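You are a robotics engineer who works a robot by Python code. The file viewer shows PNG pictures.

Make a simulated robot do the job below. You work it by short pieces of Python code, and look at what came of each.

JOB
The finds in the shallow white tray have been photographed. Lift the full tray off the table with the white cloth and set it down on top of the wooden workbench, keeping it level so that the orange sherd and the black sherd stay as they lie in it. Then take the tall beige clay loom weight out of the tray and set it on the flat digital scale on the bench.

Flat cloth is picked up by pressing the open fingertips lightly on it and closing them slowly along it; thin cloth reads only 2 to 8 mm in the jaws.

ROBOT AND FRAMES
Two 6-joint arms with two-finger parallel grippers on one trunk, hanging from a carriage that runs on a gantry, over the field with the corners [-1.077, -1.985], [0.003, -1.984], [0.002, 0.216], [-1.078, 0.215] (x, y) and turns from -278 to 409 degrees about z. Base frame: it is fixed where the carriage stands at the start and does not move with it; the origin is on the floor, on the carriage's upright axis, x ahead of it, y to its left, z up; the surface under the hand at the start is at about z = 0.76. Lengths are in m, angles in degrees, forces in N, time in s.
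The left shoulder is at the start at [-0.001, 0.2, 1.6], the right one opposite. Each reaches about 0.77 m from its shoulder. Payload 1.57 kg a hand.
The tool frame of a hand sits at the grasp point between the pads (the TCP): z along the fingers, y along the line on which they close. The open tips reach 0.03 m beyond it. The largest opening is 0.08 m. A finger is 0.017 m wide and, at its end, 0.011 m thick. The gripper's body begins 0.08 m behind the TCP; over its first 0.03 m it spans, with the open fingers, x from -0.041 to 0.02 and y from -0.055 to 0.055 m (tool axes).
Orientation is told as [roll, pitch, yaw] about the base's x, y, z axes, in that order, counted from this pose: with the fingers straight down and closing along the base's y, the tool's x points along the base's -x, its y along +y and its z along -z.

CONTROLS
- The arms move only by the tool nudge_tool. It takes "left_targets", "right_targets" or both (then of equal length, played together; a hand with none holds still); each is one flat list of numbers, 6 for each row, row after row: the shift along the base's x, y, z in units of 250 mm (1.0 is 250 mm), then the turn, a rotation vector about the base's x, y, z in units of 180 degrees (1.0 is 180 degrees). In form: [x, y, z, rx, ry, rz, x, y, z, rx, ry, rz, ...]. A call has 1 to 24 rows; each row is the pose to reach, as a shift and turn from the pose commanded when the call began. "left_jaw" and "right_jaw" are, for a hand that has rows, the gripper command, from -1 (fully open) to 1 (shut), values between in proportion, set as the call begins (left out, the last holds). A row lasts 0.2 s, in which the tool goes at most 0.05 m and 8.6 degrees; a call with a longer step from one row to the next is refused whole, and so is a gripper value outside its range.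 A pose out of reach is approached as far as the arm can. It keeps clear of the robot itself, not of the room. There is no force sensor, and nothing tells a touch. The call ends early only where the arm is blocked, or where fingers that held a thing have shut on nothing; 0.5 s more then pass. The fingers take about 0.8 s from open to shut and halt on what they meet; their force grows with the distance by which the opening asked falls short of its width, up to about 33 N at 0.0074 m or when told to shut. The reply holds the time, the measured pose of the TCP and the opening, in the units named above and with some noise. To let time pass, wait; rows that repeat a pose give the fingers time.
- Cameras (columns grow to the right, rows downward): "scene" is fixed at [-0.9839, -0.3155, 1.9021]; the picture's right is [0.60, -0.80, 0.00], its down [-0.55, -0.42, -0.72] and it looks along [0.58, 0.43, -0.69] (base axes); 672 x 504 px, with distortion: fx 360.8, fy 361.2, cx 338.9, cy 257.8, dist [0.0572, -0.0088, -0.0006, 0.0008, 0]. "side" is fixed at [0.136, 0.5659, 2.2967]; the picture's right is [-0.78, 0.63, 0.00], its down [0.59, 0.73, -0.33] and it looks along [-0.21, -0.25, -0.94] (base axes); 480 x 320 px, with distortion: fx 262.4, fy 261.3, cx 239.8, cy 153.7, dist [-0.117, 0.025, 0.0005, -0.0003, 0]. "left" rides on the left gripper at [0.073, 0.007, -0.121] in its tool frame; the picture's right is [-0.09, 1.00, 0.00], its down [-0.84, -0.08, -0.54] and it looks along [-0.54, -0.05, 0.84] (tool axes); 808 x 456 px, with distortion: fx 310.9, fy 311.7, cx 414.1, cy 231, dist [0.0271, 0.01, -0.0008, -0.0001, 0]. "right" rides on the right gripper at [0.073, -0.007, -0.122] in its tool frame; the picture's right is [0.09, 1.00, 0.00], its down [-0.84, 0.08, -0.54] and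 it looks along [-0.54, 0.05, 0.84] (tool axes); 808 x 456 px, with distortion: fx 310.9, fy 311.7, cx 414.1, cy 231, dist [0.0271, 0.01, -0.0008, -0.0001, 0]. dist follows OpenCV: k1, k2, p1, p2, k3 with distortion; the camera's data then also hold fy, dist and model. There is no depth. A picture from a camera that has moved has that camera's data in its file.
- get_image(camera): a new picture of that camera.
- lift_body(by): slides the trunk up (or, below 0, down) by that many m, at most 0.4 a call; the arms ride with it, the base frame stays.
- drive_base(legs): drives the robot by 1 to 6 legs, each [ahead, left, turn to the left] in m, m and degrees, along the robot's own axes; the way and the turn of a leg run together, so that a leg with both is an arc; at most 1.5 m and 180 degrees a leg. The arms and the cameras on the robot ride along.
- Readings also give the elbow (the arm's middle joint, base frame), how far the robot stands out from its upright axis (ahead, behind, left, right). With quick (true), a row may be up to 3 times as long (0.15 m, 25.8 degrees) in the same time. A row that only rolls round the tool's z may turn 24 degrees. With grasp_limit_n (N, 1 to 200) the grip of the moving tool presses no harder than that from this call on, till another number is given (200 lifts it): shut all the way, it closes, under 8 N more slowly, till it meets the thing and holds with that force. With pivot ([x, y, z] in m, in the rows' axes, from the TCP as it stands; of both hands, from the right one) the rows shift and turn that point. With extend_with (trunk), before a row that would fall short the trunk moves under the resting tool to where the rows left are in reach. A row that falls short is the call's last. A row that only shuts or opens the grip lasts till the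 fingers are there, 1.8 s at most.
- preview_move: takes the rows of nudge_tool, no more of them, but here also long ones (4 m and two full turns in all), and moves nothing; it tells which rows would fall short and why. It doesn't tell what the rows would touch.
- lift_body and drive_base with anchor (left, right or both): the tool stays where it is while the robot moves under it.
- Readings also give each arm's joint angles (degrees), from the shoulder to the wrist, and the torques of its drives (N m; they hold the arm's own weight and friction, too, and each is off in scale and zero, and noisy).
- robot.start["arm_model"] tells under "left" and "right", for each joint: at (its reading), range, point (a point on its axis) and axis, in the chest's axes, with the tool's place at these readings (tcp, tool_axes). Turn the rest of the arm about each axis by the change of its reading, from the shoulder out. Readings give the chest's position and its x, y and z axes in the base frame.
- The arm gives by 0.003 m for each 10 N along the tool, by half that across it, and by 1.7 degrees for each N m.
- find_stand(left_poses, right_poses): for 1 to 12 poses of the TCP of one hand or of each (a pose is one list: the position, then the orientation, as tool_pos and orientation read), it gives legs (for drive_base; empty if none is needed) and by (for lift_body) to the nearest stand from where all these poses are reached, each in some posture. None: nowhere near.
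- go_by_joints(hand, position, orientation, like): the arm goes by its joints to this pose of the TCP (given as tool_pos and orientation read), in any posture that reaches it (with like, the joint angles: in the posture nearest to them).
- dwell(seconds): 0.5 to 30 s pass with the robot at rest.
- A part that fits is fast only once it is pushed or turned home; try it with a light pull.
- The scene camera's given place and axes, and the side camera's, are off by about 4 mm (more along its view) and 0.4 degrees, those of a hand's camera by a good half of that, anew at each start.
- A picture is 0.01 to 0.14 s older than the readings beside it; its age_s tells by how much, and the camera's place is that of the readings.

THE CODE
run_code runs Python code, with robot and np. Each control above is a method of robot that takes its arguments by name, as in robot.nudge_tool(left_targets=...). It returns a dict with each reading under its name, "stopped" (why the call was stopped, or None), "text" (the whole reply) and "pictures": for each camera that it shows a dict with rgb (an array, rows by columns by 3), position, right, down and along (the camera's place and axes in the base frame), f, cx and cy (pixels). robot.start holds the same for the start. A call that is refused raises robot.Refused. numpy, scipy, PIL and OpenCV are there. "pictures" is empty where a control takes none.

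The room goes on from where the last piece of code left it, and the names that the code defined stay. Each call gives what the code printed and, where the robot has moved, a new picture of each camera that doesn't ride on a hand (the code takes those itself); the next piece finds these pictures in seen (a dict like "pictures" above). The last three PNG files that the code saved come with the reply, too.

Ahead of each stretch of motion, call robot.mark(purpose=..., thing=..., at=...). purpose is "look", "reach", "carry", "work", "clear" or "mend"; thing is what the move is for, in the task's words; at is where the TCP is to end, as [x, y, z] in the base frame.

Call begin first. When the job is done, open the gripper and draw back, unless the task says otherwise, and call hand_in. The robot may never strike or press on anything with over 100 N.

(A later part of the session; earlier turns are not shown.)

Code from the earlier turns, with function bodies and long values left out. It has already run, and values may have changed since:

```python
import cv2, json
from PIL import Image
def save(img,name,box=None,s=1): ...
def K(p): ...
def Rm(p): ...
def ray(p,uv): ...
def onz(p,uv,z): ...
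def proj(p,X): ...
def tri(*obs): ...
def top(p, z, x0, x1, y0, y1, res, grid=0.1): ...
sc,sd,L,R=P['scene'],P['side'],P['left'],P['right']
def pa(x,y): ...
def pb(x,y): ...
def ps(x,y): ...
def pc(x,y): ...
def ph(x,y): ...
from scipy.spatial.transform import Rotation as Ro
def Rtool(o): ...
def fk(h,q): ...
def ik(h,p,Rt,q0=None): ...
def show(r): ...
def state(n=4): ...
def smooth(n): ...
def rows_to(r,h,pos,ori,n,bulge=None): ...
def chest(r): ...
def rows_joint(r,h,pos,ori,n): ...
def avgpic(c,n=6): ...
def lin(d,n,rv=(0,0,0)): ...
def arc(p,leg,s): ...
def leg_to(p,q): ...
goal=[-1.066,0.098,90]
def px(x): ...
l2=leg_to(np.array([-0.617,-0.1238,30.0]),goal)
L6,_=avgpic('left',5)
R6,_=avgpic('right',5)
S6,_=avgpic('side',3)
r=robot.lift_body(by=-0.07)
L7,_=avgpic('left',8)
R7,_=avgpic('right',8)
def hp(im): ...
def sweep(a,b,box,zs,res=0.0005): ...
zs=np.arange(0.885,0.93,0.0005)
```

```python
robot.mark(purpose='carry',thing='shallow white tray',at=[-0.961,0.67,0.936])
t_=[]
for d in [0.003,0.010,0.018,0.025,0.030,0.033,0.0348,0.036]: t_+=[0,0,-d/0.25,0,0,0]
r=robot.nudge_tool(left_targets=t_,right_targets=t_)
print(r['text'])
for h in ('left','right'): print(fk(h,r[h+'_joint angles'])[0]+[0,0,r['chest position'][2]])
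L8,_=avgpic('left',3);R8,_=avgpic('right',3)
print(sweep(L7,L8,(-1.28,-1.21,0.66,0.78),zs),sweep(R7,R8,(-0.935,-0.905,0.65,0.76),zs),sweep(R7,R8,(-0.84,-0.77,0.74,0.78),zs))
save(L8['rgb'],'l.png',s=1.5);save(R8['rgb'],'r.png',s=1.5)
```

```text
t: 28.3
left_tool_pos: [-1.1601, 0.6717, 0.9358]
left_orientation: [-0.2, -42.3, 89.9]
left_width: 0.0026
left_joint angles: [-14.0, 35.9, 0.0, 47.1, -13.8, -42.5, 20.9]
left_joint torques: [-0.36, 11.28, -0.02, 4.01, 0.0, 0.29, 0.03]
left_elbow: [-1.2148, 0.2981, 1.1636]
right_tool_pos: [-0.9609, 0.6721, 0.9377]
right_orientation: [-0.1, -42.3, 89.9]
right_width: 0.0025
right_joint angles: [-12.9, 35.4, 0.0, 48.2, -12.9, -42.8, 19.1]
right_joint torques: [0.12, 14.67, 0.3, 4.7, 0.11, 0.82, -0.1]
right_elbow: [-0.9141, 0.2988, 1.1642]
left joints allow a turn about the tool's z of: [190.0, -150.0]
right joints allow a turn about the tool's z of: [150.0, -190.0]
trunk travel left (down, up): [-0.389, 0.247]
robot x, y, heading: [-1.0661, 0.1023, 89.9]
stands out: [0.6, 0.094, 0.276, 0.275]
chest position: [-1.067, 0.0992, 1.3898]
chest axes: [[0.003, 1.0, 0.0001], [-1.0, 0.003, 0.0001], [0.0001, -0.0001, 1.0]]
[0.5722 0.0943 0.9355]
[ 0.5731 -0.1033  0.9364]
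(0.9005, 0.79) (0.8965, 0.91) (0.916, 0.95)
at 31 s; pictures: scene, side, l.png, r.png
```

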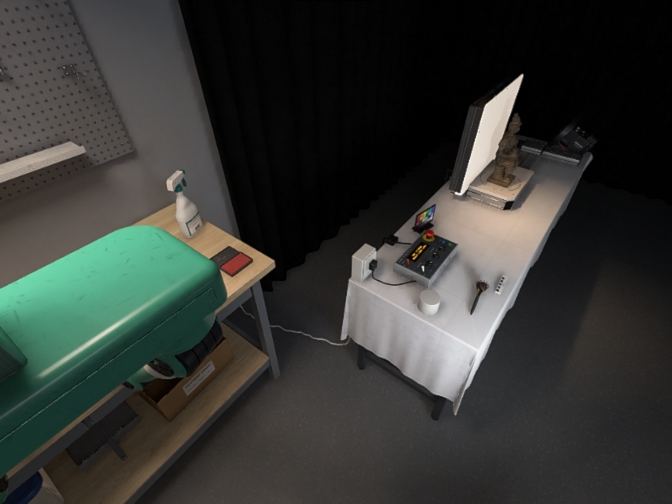

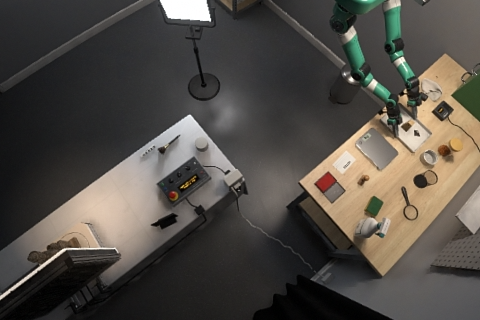

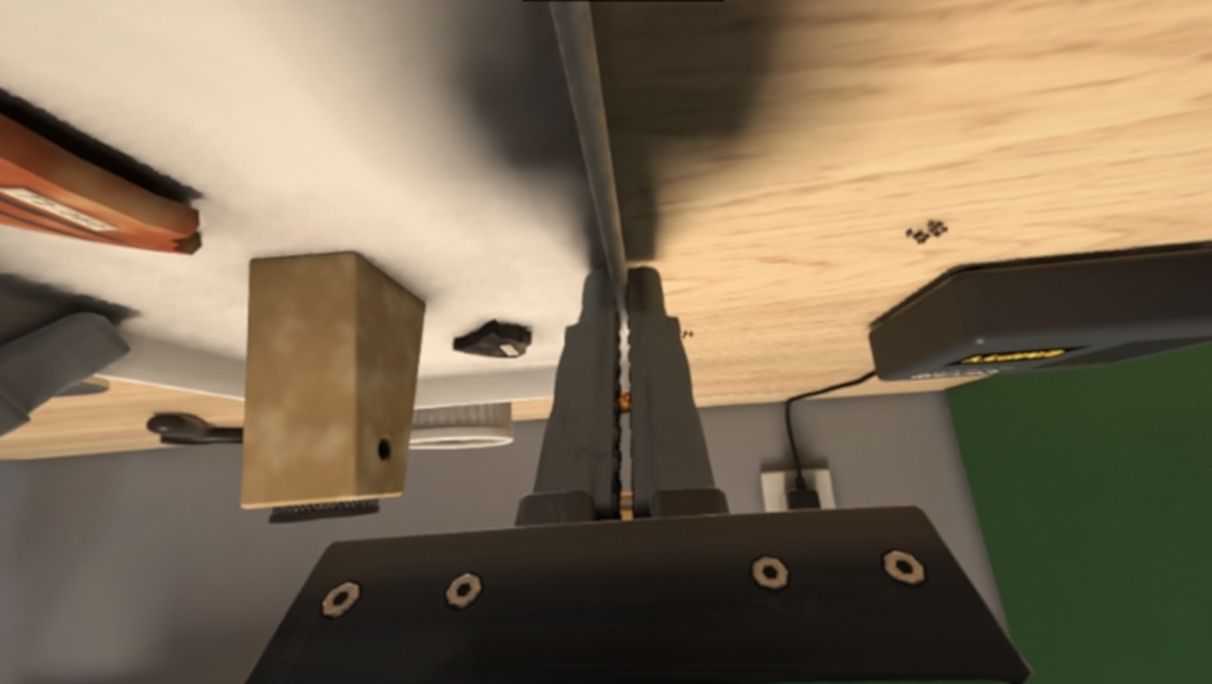

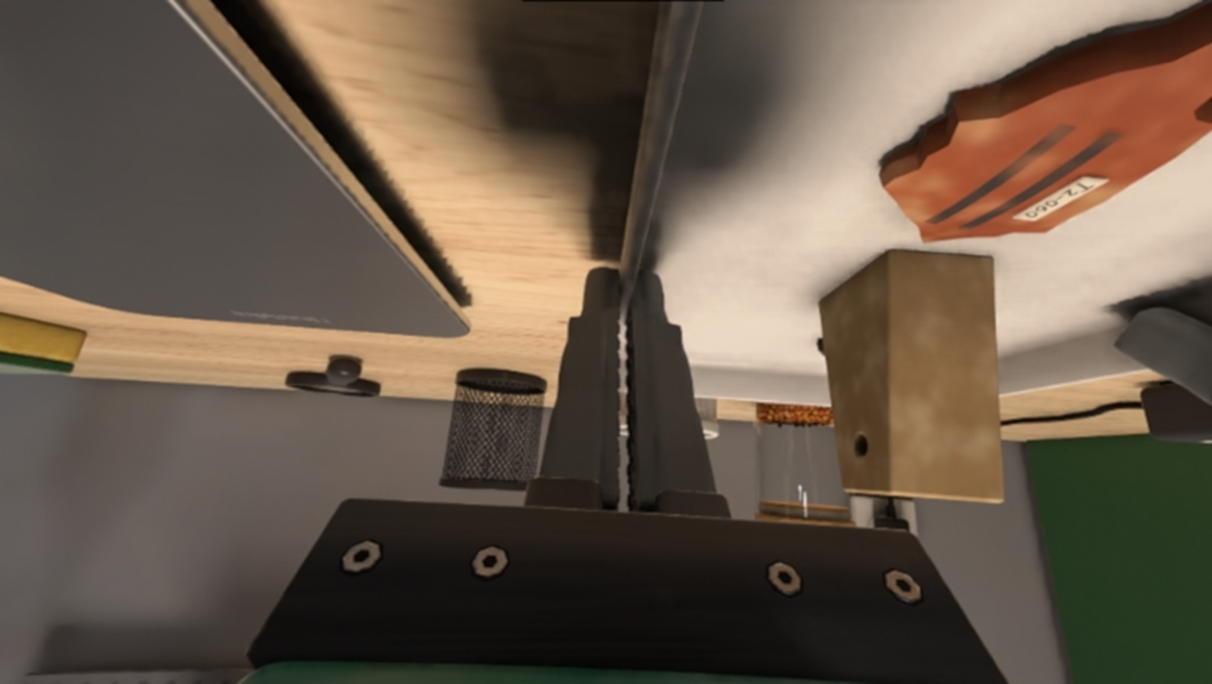

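```python
for n,a,b in [('base near L',(356,251),(993,256)),('base near R',(250,259),(888,250)),('top near L',(355,499),(1003,501)),('top near R',(240,509),(890,497))]:
    print(n,tri((L8,ph(*a)),(R8,ph(*b))))
print('white thing edge',onz(L6,ph(1190,12),0.905))
print(proj(L8,[[-1.3,0.68,1.0],[-1.34,0.69,1.0],[-1.34,0.69,0.96]]),proj(L7,[[-1.3,0.68,1.0],[-1.34,0.69,1.0],[-1.34,0.69,0.96]]))
save(top(sd,0.903,-1.6,-1.1,0.45,0.9,0.0006),'a.png')
save(np.hstack([top(p,0.917,-0.95,-0.65,0.5,0.85,0.0006) for p in (sc,sd,R7)]),'b.png')
def bez(Ps,s):
    Ps=[np.array(p,float) for p in Ps]
    while len(Ps)>1: Ps=[a+(b-a)*s for a,b in zip(Ps[:-1],Ps[1:])]
    return Ps[0]
def check(r,h,rows):
    c,A=chest(r);q=np.array(r[h+'_joint angles']);p0,Rr0,_=fk(h,q)
    for row in np.array(rows).reshape(-1,6):
        q,e=ik(h,p0+A.T@row[:3]*.25,Ro.from_rotvec(A.T@row[3:]*np.pi).as_matrix()@Rr0,q)
        print(h,(c+A@p0+row[:3]*.25).round(3),q,e)
n=14
pl=np.array([-1.1597,0.6715,0.9358]);pr=np.array([-0.9615,0.672,0.9365])
lt=[];rt=[]
for s in smooth(n):
    a=bez([pl,[-1.16,0.655,0.99],[-1.23,0.60,1.0],[-1.25,0.53,0.99]],s)
    b=bez([pr,[-0.9615,0.65,0.99],[-0.985,0.615,1.0],[-1.058,0.628,1.0]],s)
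    k=1-(1-s)**2
    lt+=list((a-pl)/.25)+[14*k/180,0,0]; rt+=list((b-pr)/.25)+[10*k/180,0,0]
lt=[float(v) for v in lt];rt=[float(v) for v in rt]
check(r,'left',lt);check(r,'right',rt)
print(robot.preview_move(left_targets=lt,right_targets=rt)['text'])
```

```text
base near L (array([-1.077 ,  0.6667,  0.904 ]), [0.6, 0.6])
base near R (array([-1.0435,  0.6662,  0.9046]), [0.2, 0.2])
top near L (array([-1.0774,  0.6763,  0.9787]), [2.6, 2.7])
top near R (array([-1.0438,  0.6758,  0.9795]), [1.4, 1.4])
white thing edge [-1.4042  0.7197  0.905 ]
[[791.9774 356.4685]
 [886.6248 351.9383]
 [835.9637 251.0696]] [[755.8773 266.4115]
 [841.9263 264.4964]
 [802.3003 178.9159]]
left [-1.16   0.671  0.938] [-14.1  35.2   0.   48.8 -13.8 -43.1  20.8] 0.0
left [-1.16   0.669  0.944] [-14.2  33.3   0.   53.2 -13.9 -44.4  20.5] 0.0
left [-1.162  0.664  0.953] [-14.2  30.5   0.   59.2 -13.9 -46.1  19.9] 0.0
left [-1.167  0.658  0.963] [-14.   27.2   0.   66.  -13.7 -47.7  19.1] 0.0
left [-1.175  0.648  0.972] [-13.4  23.5   0.   73.2 -13.3 -49.1  17.8] 0.0
left [-1.185  0.636  0.98 ] [-12.4  19.5   0.   80.2 -12.6 -50.   16.2] 0.0
left [-1.197  0.621  0.987] [-11.1  15.3   0.   86.8 -11.4 -50.5  14.3] 0.0
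left [-1.21   0.604  0.991] [ -9.6  11.1   0.   92.8 -10.  -50.7  12.2] 0.0
left [-1.223  0.587  0.993] [ -8.    7.    0.   98.   -8.4 -50.6  10.1] 0.0
left [-1.233  0.57   0.993] [ -6.4   3.3   0.  102.3  -6.8 -50.3   8.1] 0.0
left [-1.241  0.554  0.992] [ -5.1   0.1   0.  105.6  -5.5 -49.9   6.6] 0.0
left [-1.246  0.542  0.991] [ -4.2  -2.5   0.  108.   -4.6 -49.6   5.5] 0.0
left [-1.249  0.533  0.99 ] [ -3.7  -4.1   0.  109.5  -4.  -49.3   4.9] 0.0
left [-1.25  0.53  0.99] [ -3.6  -4.7   0.  110.   -3.9 -49.2   4.7] 0.0
right [-0.962  0.671  0.939] [-13.   34.7   0.   49.9 -12.9 -43.5  19. ] 0.0
right [-0.962  0.668  0.945] [-13.1  33.    0.   54.1 -12.8 -45.2  18.7] 0.0
right [-0.963  0.664  0.954] [-13.5  30.7   0.   59.5 -13.  -47.3  18.5] 0.0
right [-0.965  0.658  0.963] [-14.1  28.3   0.   65.2 -13.4 -49.3  18.7] 0.0
right [-0.969  0.651  0.973] [-14.9  26.    0.   70.5 -14.2 -51.1  19.2] 0.0
right [-0.975  0.644  0.981] [-16.2  24.1   0.   74.8 -15.4 -52.5  20.3] 0.0
right [-0.983  0.637  0.988] [-17.8  22.6   0.   78.  -16.9 -53.5  21.9] 0.0
right [-0.994  0.631  0.993] [-19.7  21.7   0.   79.9 -18.9 -54.2  24. ] 0.0
right [-1.007  0.627  0.997] [-21.8  21.6   0.   80.4 -21.  -54.6  26.5] 0.0
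right [-1.021  0.625  0.999] [-23.9  22.2   0.   79.6 -23.1 -54.8  29.1] 0.0
right [-1.035  0.625  1.   ] [-25.9  23.2   0.   77.9 -25.  -54.7  31.6] 0.0
right [-1.047  0.626  1.   ] [-27.4  24.5   0.   75.8 -26.6 -54.6  33.8] 0.0
right [-1.055  0.628  1.   ] [-28.4  25.6   0.   74.1 -27.7 -54.4  35.3] 0.0
right [-1.059  0.628  1.   ] [-28.8  26.    0.   73.3 -28.1 -54.3  35.9] 0.0
every row is in reach
at 34 s; pictures: scene, side, a.png, b.png
```

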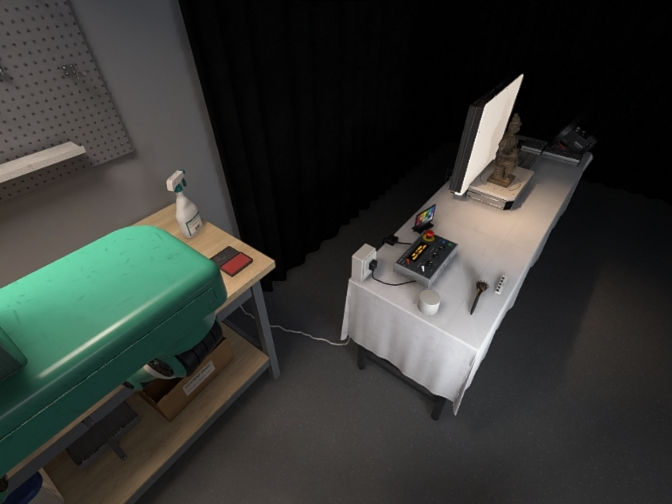

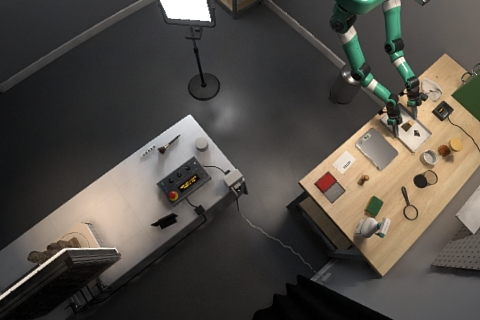

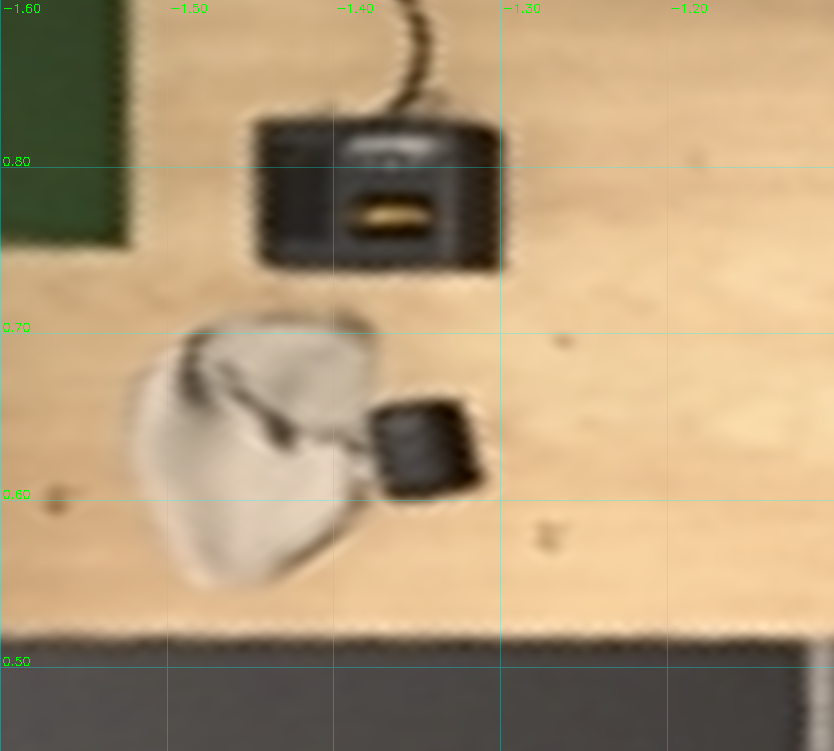

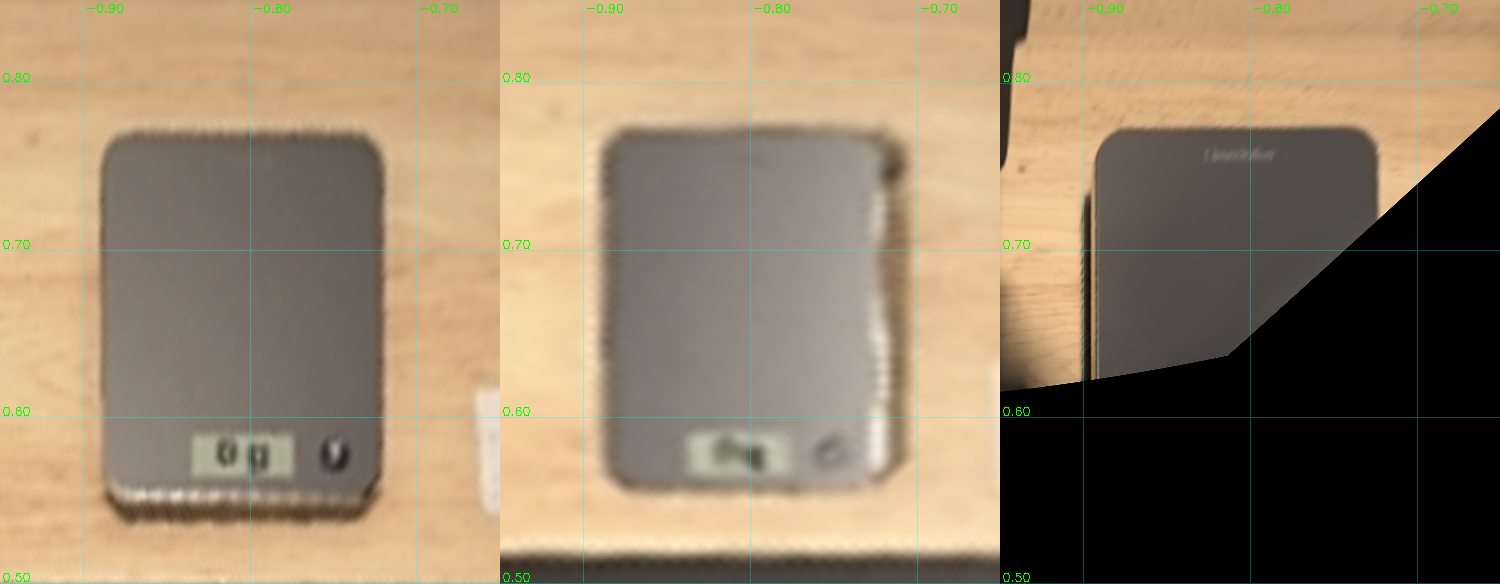

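```python
robot.mark(purpose='clear',thing='shallow white tray',at=[-0.9615,0.672,0.9365])
r=robot.nudge_tool(left_targets=[0]*6,right_targets=[0]*6,left_jaw=0.0,right_jaw=-0.625)
print(r['text'])
L9,_=avgpic('left',2);R9,_=avgpic('right',2)
save(L9['rgb'],'l.png',s=1.5);save(R9['rgb'],'r.png',s=1.5)
c,A=chest(r)
pl=c+A@fk('left',r['left_joint angles'])[0];pr=c+A@fk('right',r['right_joint angles'])[0]
pl=(pl+r['left_tool_pos'])/2;pr=(pr+r['right_tool_pos'])/2
print(pl,pr)
G=np.array([-1.0605,0.681,0.961])
from scipy.interpolate import CubicSpline
def spline(W,ss):
    W=np.array(W,float);d=np.r_[0,np.cumsum(np.linalg.norm(np.diff(W,axis=0),axis=1))]
    return CubicSpline(d/d[-1],W,bc_type='natural')(ss)
n=18
B=spline([pr,[pr[0]-0.002,0.657,0.968],[-0.99,0.628,0.987],[-1.04,0.620,0.987],[-1.059,0.642,0.978],G],smooth(n))
sl=np.r_[smooth(12),np.ones(n-12)]
lt=[];rt=[]
for s,s2_,b in zip(smooth(n),sl,B):
    a=bez([pl,[-1.16,0.655,0.99],[-1.24,0.60,1.0],[-1.27,0.50,0.99]],s2_)
    lt+=list((a-pl)/.25)+[14*(1-(1-s2_)**2)/180,0,0]; rt+=list((b-pr)/.25)+[12*(1-(1-s)**3)/180,0,0]
lt=[float(v) for v in lt];rt=[float(v) for v in rt]
check(r,'left',lt[:72]);check(r,'right',rt)
for p in ([-1.0605,0.681,1.006],[-0.95,0.675,1.01],[-0.807,0.667,1.005],[-0.807,0.667,0.973]):
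    print(p,ik('right',A.T@(np.array(p)-c),A.T@Rtool([0,-54.2,90])))
print(robot.preview_move(left_targets=lt,right_targets=rt)['text'])
```

```text
t: 35.7
left_tool_pos: [-1.1583, 0.6726, 0.9344]
left_orientation: [-0.5, -41.8, 90.1]
left_width: 0.0397
left_joint angles: [-13.9, 36.4, 0.0, 46.0, -13.4, -42.1, 20.6]
left_joint torques: [0.37, 12.75, -0.07, 5.17, -0.12, 0.5, 0.05]
left_elbow: [-1.2164, 0.2984, 1.1681]
right_tool_pos: [-0.9612, 0.6721, 0.9355]
right_orientation: [-0.4, -42.1, 90.2]
right_width: 0.0648
right_joint angles: [-12.9, 35.6, 0.0, 47.6, -13.0, -42.8, 19.1]
right_joint torques: [0.29, 14.99, 0.21, 4.46, 0.0, 0.83, -0.05]
right_elbow: [-0.9087, 0.2994, 1.1643]
left joints allow a turn about the tool's z of: [190.0, -150.0]
right joints allow a turn about the tool's z of: [150.0, -190.0]
trunk travel left (down, up): [-0.389, 0.247]
robot x, y, heading: [-1.0661, 0.1023, 89.9]
stands out: [0.599, 0.094, 0.276, 0.275]
chest position: [-1.0669, 0.0991, 1.3897]
chest axes: [[0.003, 1.0, 0.0], [-1.0, 0.003, 0.0], [0.0, 0.0, 1.0]]
[-1.1587  0.6724  0.9342] [-0.9613  0.6716  0.935 ]
left [-1.159  0.671  0.937] [-14.   35.4   0.   48.4 -13.4 -42.9  20.4] 0.0
left [-1.161  0.668  0.946] [-14.   32.7   0.   54.4 -13.4 -44.9  19.9] 0.0
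left [-1.165  0.661  0.957] [-13.9  29.1   0.   62.3 -13.2 -47.   19. ] 0.0
left [-1.174  0.651  0.969] [-13.2  24.7   0.   71.  -12.7 -48.9  17.4] 0.0
left [-1.187  0.636  0.979] [-11.9  19.8   0.   79.9 -11.6 -50.3  15.2] 0.0
left [-1.204  0.617  0.987] [-10.   14.4   0.   88.3  -9.8 -51.2  12.5] 0.0
left [-1.222  0.594  0.991] [ -7.6   8.8   0.   96.1  -7.5 -51.5   9.3] 0.0
left [-1.239  0.569  0.993] [ -5.    3.3   0.  102.8  -4.9 -51.4   6. ] 0.0
left [-1.253  0.543  0.993] [ -2.4  -1.9   0.  108.3  -2.2 -50.9   2.9] 0.0
left [-1.263  0.521  0.992] [ -0.3  -6.2   0.  112.4   0.  -50.3   0.3] 0.0
left [-1.269  0.506  0.99 ] [  1.1  -9.3   0.  114.9   1.6 -49.8  -1.5] 0.0
left [-1.27  0.5   0.99] [  1.6 -10.4   0.  115.8   2.1 -49.6  -2.2] 0.0
right [-0.961  0.671  0.936] [-12.9  35.    0.   48.9 -13.  -43.2  19. ] 0.0
right [-0.961  0.669  0.941] [-13.   33.5   0.   52.4 -13.  -44.4  18.8] 0.0
right [-0.961  0.666  0.949] [-13.2  31.5   0.   57.2 -13.1 -45.9  18.6] 0.0
right [-0.962  0.662  0.959] [-13.5  29.2   0.   62.7 -13.5 -47.6  18.5] 0.0
right [-0.964  0.655  0.969] [-14.3  26.7   0.   68.3 -14.1 -49.2  18.9] 0.0
right [-0.97   0.646  0.977] [-15.6  24.1   0.   73.5 -15.5 -50.7  20.1] 0.0
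right [-0.981  0.635  0.984] [-17.7  21.8   0.   77.8 -17.5 -51.9  22.3] 0.0
right [-0.995  0.625  0.987] [-20.4  20.2   0.   80.5 -20.3 -52.7  25.4] 0.0
right [-1.012  0.618  0.989] [-23.3  19.7   0.   80.9 -23.4 -53.   29.1] 0.0
right [-1.029  0.616  0.988] [-25.9  20.6   0.   78.8 -26.4 -52.5  32.9] 0.0
right [-1.044  0.622  0.985] [-27.6  22.9   0.   74.2 -29.  -50.8  36.4] 0.0
right [-1.055  0.633  0.981] [-28.3  26.1   0.   67.6 -31.2 -48.   39.5] 0.0
right [-1.06   0.645  0.976] [-28.2  29.6   0.   60.3 -33.2 -44.6  42.4] 0.0
right [-1.062  0.657  0.971] [-27.7  32.8   0.   53.2 -35.1 -41.1  44.9] 0.0
right [-1.062  0.667  0.967] [-27.1  35.9   0.   46.4 -37.3 -37.8  47.6] 0.0
right [-1.061  0.674  0.963] [-26.6  38.6   0.   40.2 -39.7 -34.8  50.5] 0.0
right [-1.061  0.679  0.961] [-26.2  40.8   0.   35.4 -42.  -32.5  53.2] 0.0
right [-1.061  0.681  0.96 ] [-26.1  41.7   0.   33.4 -43.1 -31.7  54.5] 0.0
[-1.0605, 0.681, 1.006] (array([-25.9,  36.9,   0. ,  53.9, -30.6, -43.8,  38.9]), 0.0)
[-0.95, 0.675, 1.01] (array([-12. ,  26.5,   0. ,  73.5, -13.1, -47.1,  16. ]), 0.0)
[-0.807, 0.667, 1.005] (array([  8.7,  23.9,   0. ,  76.6,   9.8, -47.1, -12. ]), 0.0)
[-0.807, 0.667, 0.973] (array([  8.7,  24.1,   0. ,  68.6,  11.4, -39.4, -14.1]), 0.0)
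every row is in reach
at 39 s; pictures: scene, side, l.png, r.png
```

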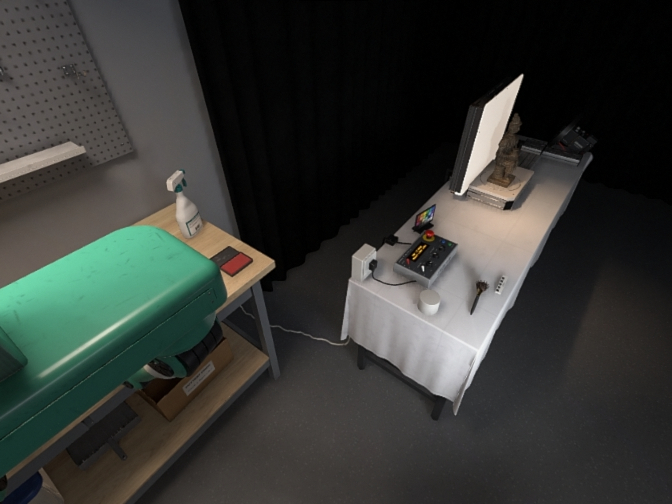

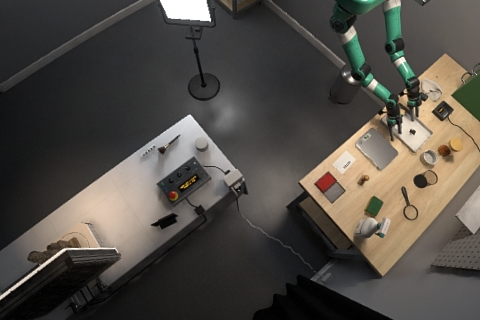

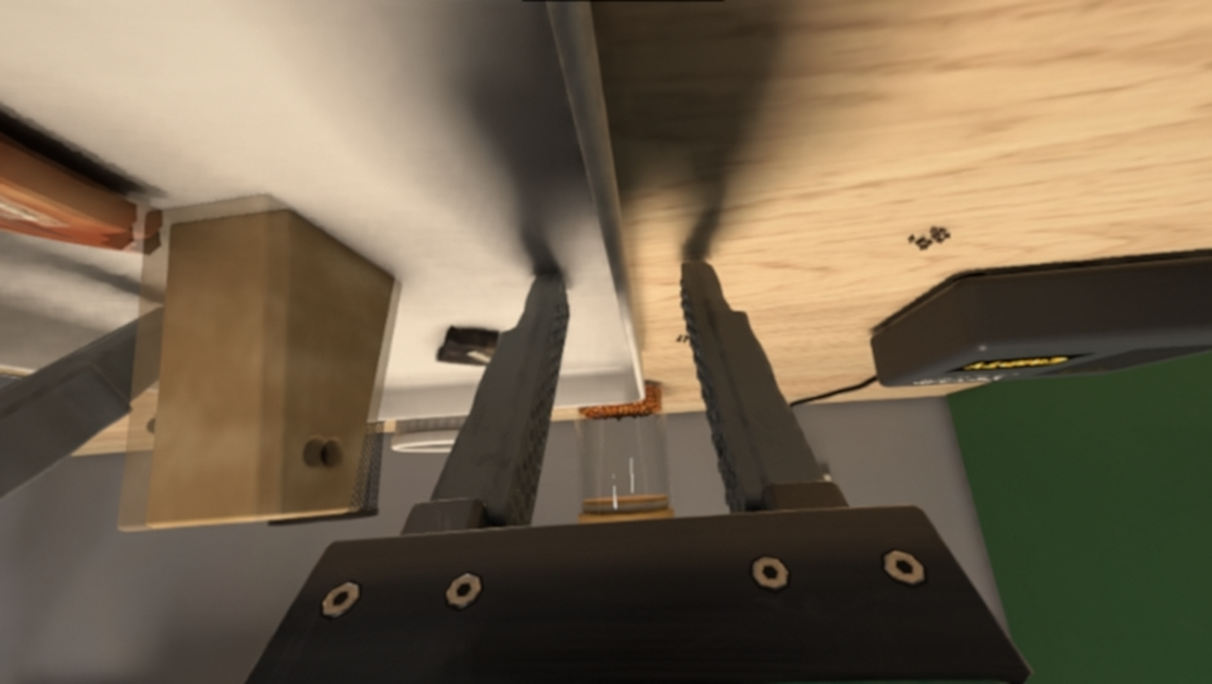

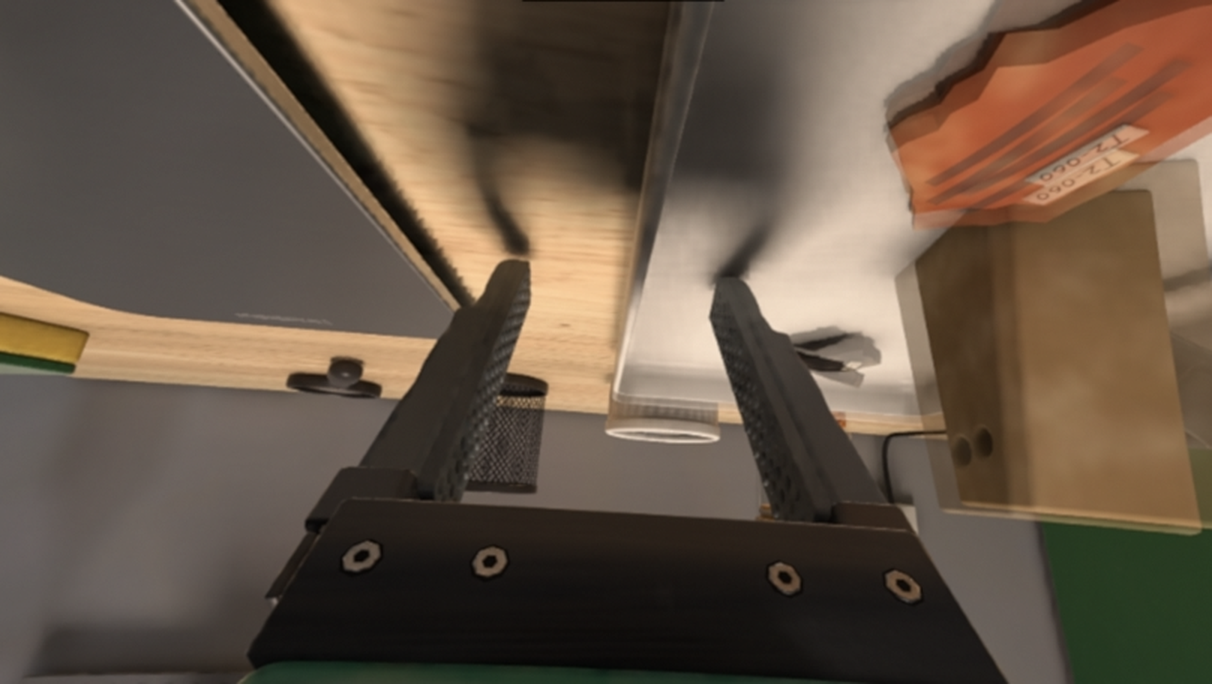

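```python
s_prev=seen['side']
a=robot.get_image(camera='left');b=robot.get_image(camera='right');c_=robot.get_image(camera='side');a2=robot.get_image(camera='left')
for x in (a,b,c_,a2): print(x['text'],x['taken'])
L10=a['pictures']['left'];R10=b['pictures']['right'];S10=c_['pictures']['side'];L10b=a2['pictures']['left']
save(np.vstack([L10['rgb'],L10b['rgb']]),'l.png',s=1.5);save(R10['rgb'],'r.png',s=1.5)
save(np.hstack([top(p,0.915,-1.35,-0.7,0.35,1.0,0.001) for p in (s_prev,S10)]),'a.png')
```

```text
taken 
taken 
taken 
taken
at 43 s; pictures: l.png, r.png, a.png
```

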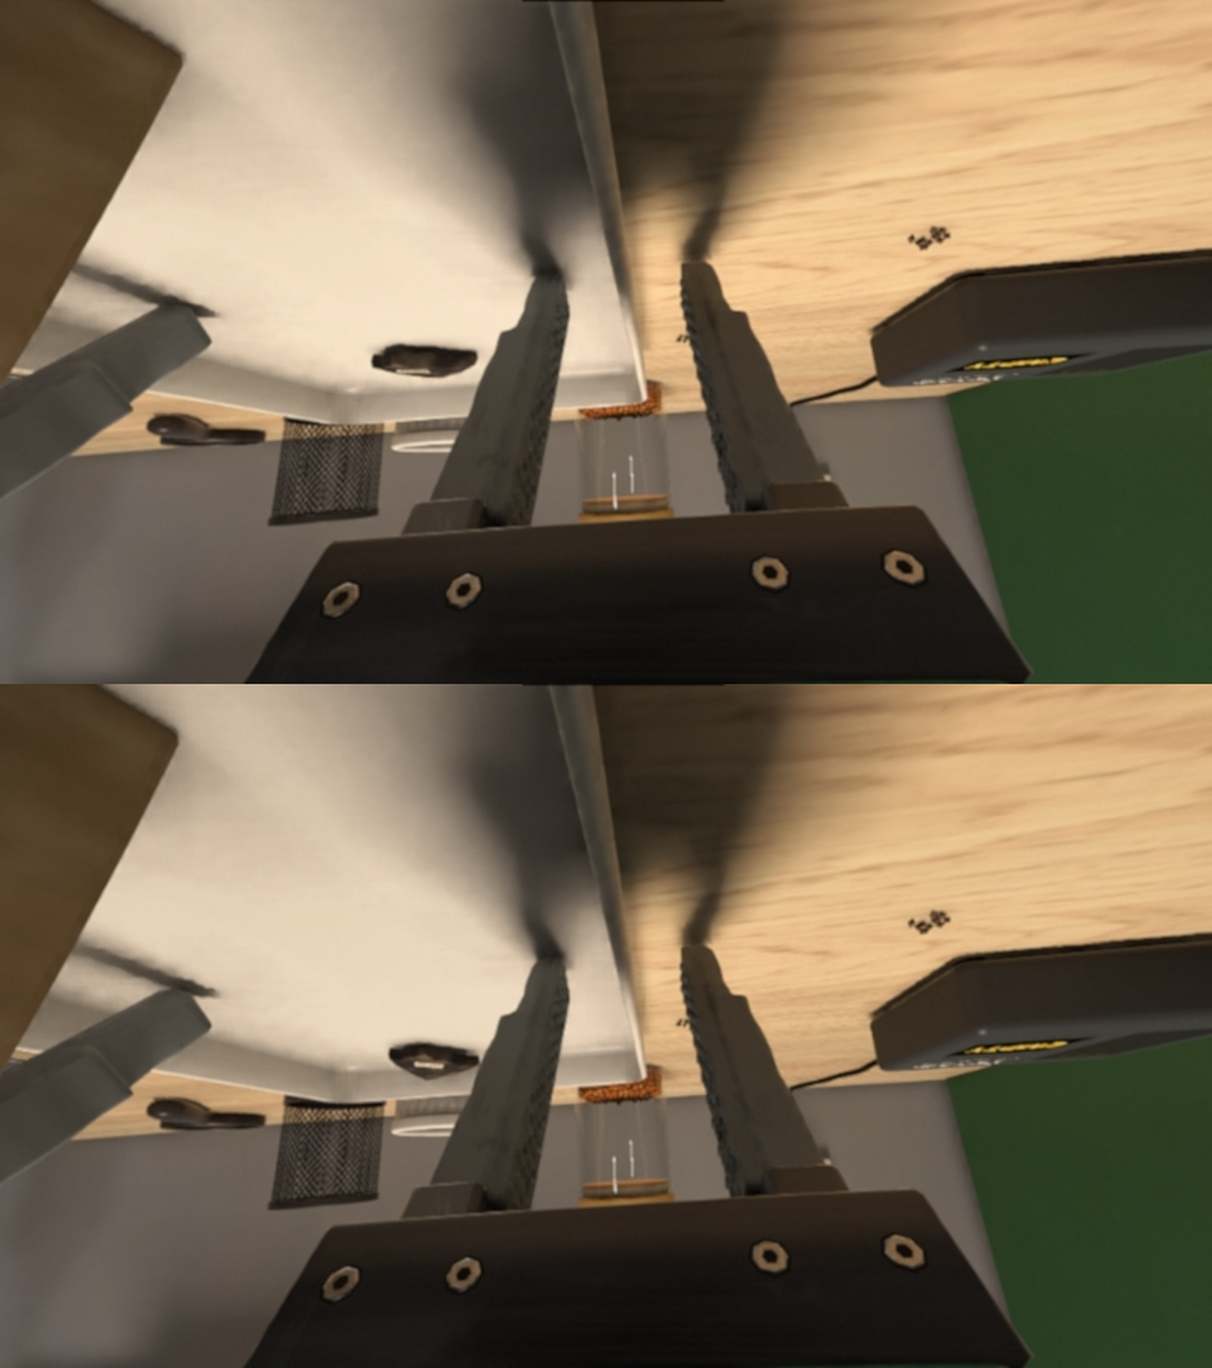

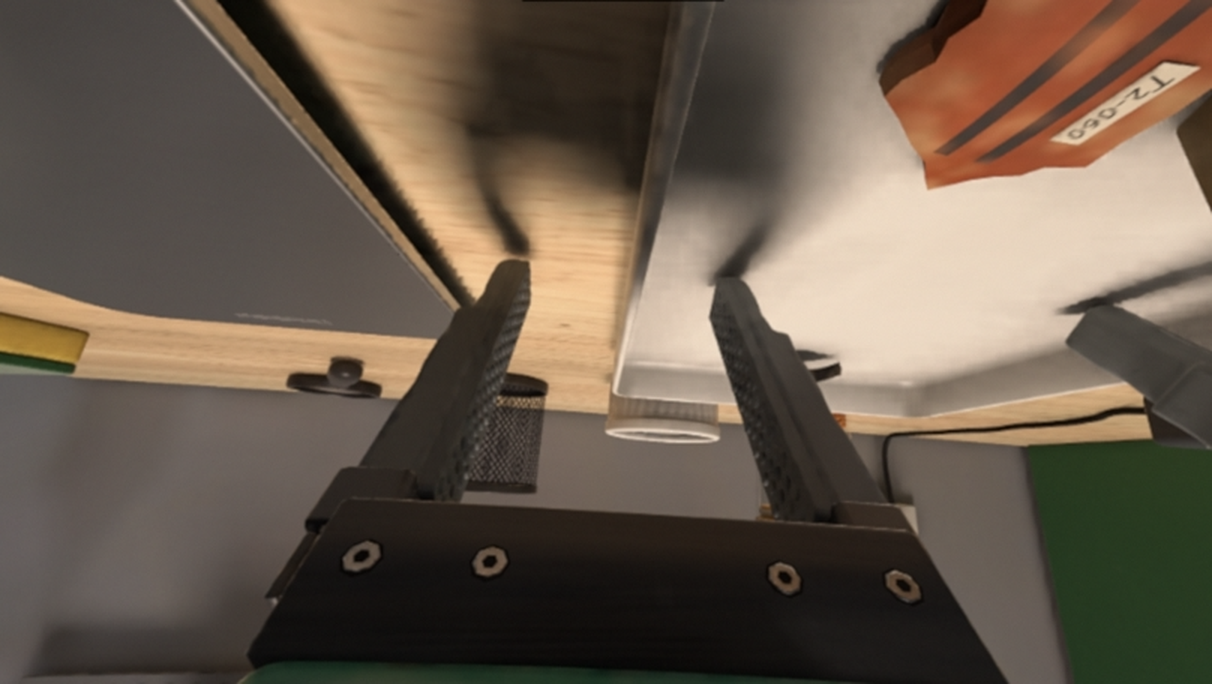

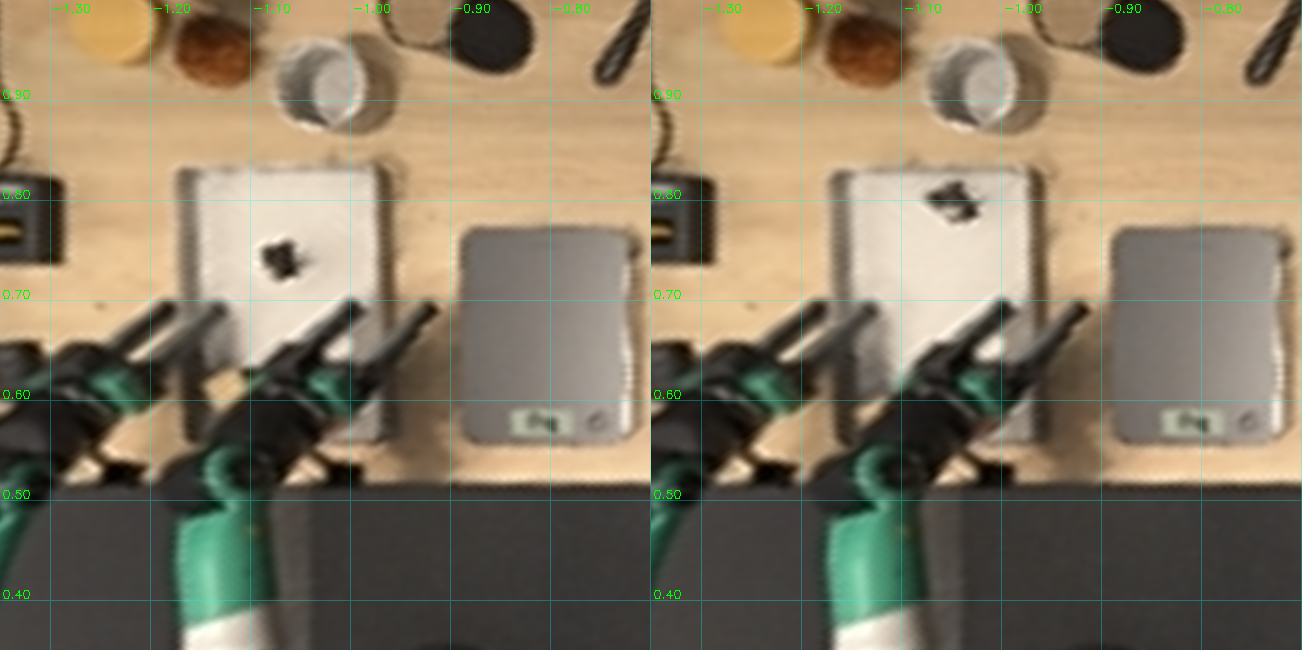

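```python
def crop(p,box,s):
    im=Image.fromarray(p['rgb']).crop(box);return np.array(im.resize((im.width*s,im.height*s),Image.LANCZOS))
save(np.vstack([crop(p,(200,160,480,310),5) for p in (L8,L10)]),'l.png')
save(np.vstack([crop(p,(360,160,640,310),5) for p in (R8,R10)]),'r.png')
save(np.hstack([crop(L7,(570,70,640,130),8),crop(L8,(585,125,655,185),8),crop(sc,(25,336,60,366),16)]),'a.png')
print(L8['position'],L10['position'],R8['position'],R10['position'])
```

```text
[-1.1668  0.5361  0.9777] [-1.166   0.5373  0.9776] [-0.956   0.5365  0.9772] [-0.956   0.5379  0.9769]
at 43 s; pictures: l.png, r.png, a.png
```

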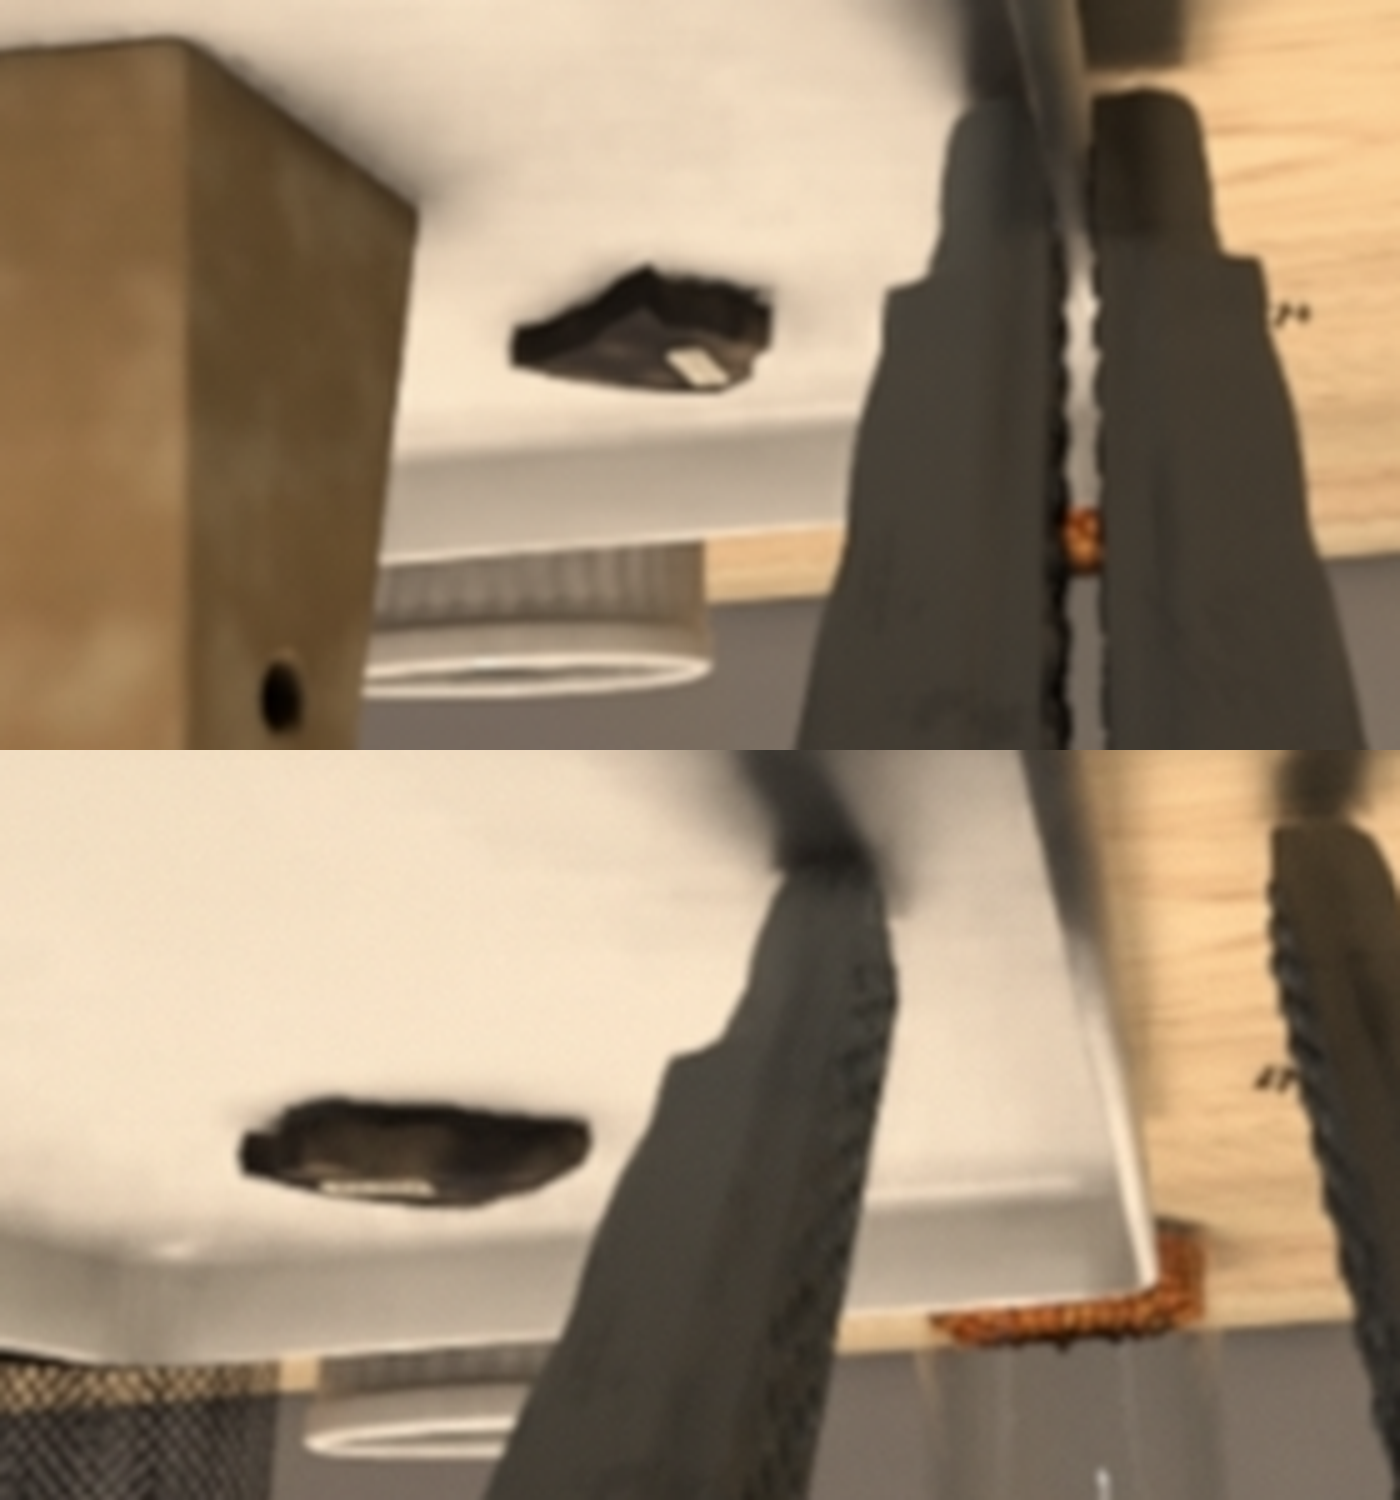

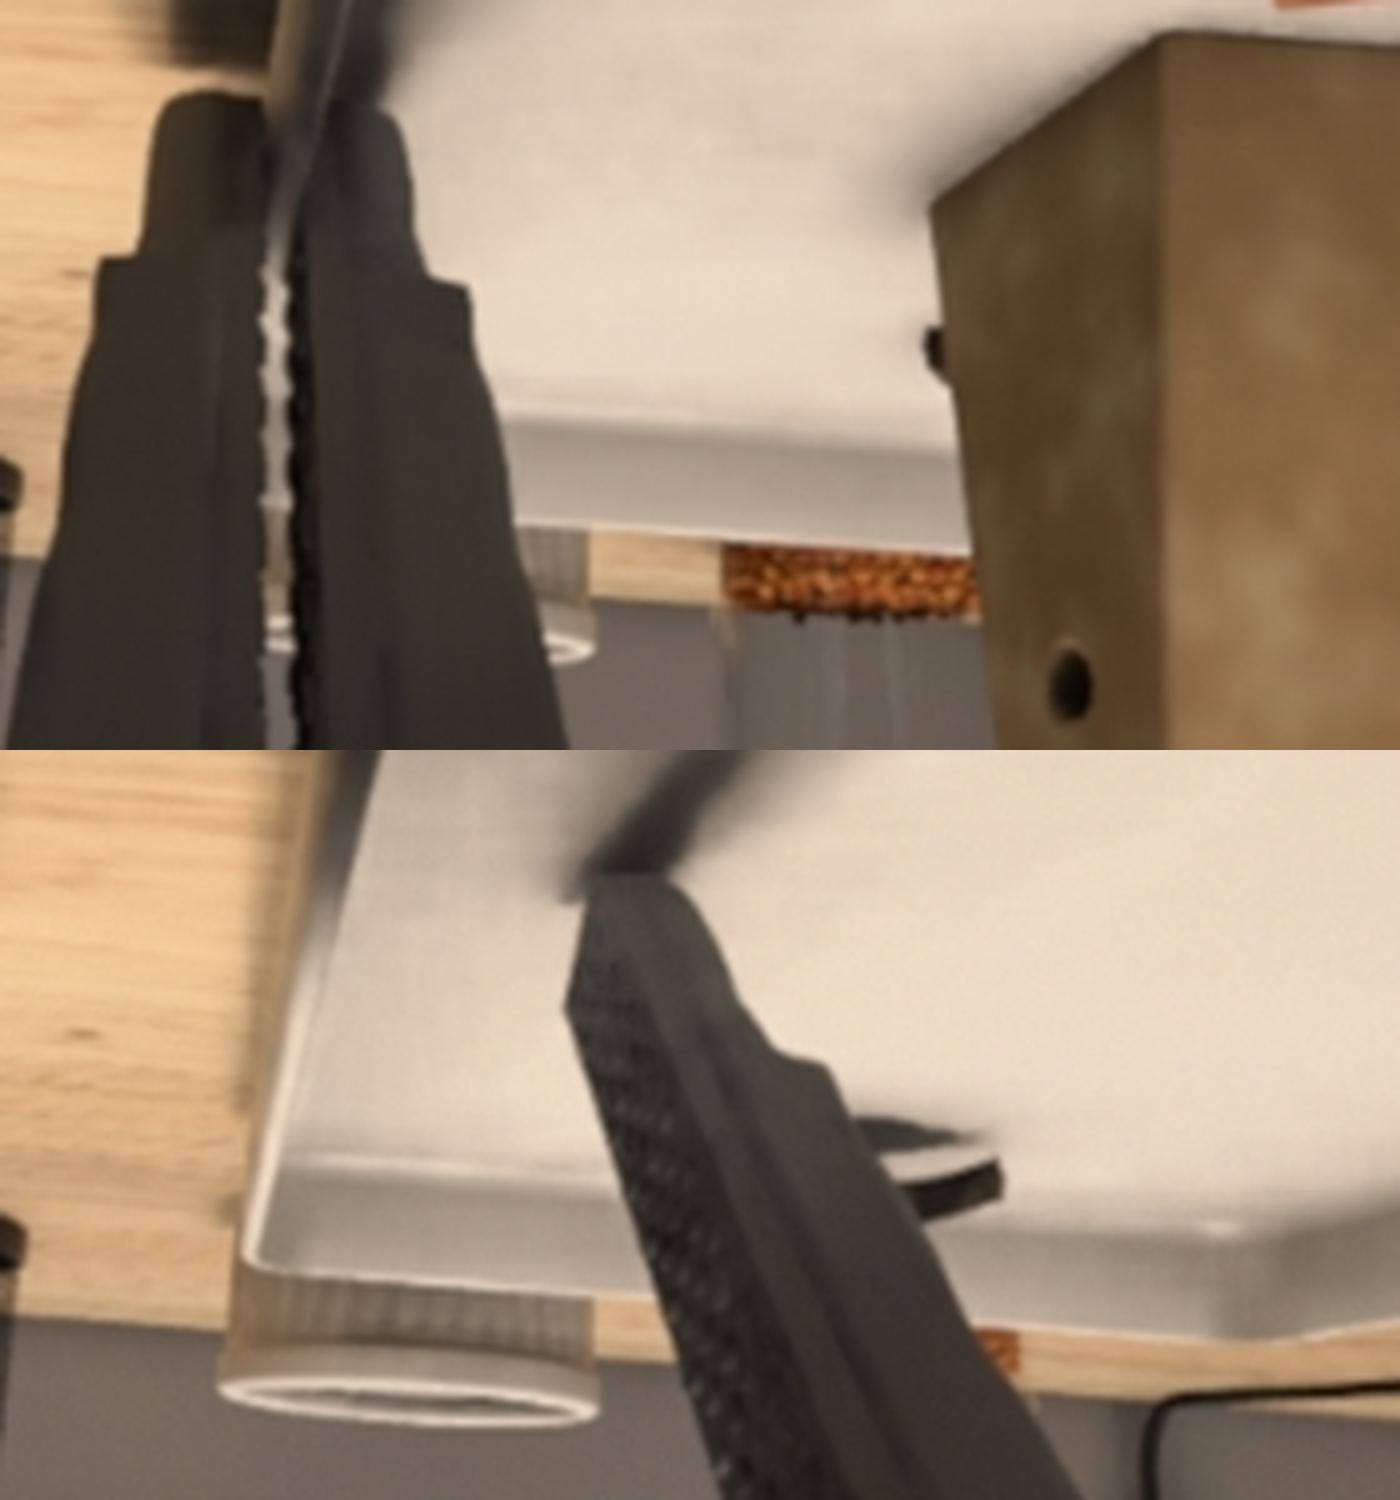

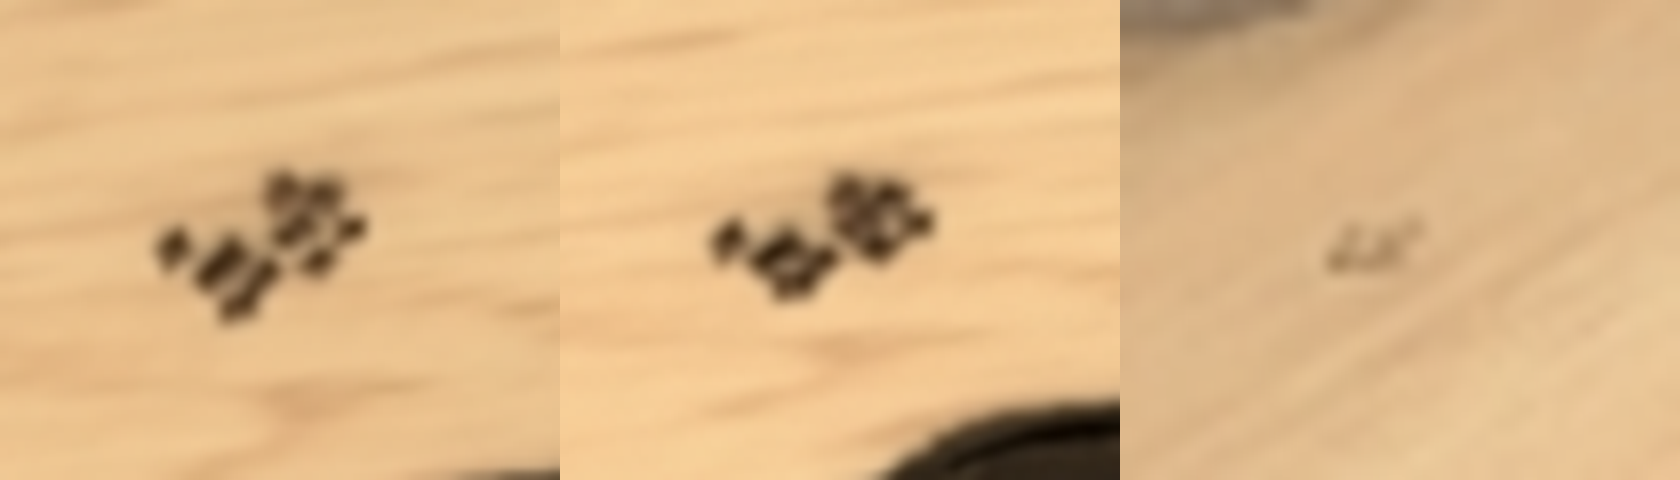

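```python
def enh(im): return np.clip((im.astype(float)-cv2.GaussianBlur(im,(0,0),40))*3+150,0,255).astype(np.uint8)
save(enh(top(sc,0.90,-1.3,-0.8,0.46,0.9,0.0004,0.05)),'a.png')
save(enh(top(sd,0.90,-1.3,-0.8,0.46,0.9,0.0004,0.05)),'b.png')
save(np.hstack([top(p,0.90,-1.08,-0.85,0.72,0.87,0.0003,0.02) for p in (sc,R7)]),'c.png')
print('knot',onz(R7,ph(568,266),0.9),onz(R6,ph(581,162),0.9),onz(R8,(360+75/5-.5,160+274/5-.5),0.9))
for z in (0.928,0.931): print('far rim',z,onz(L8,(200+600/5-.5,160+548/5-.5),z),onz(R8,(360+700/5-.5,160+540/5-.5),z),onz(L10,(200+500/5-.5,160+(1345-750)/5-.5),z),onz(R10,(360+500/5-.5,160+(1292-750)/5-.5),z))
```

```text
knot [-0.9334  0.7858  0.9   ] [-0.9346  0.7847  0.9   ] [-0.9341  0.7832  0.9   ]
far rim 0.928 [-1.054  0.837  0.928] [-1.056   0.8346  0.928 ] [-1.0128  0.8831  0.928 ] [-1.0173  0.8393  0.928 ]
far rim 0.931 [-1.0608  0.8188  0.931 ] [-1.0499  0.8164  0.931 ] [-1.0221  0.8621  0.931 ] [-1.0136  0.8209  0.931 ]
at 43 s; pictures: a.png, b.png, c.png
```

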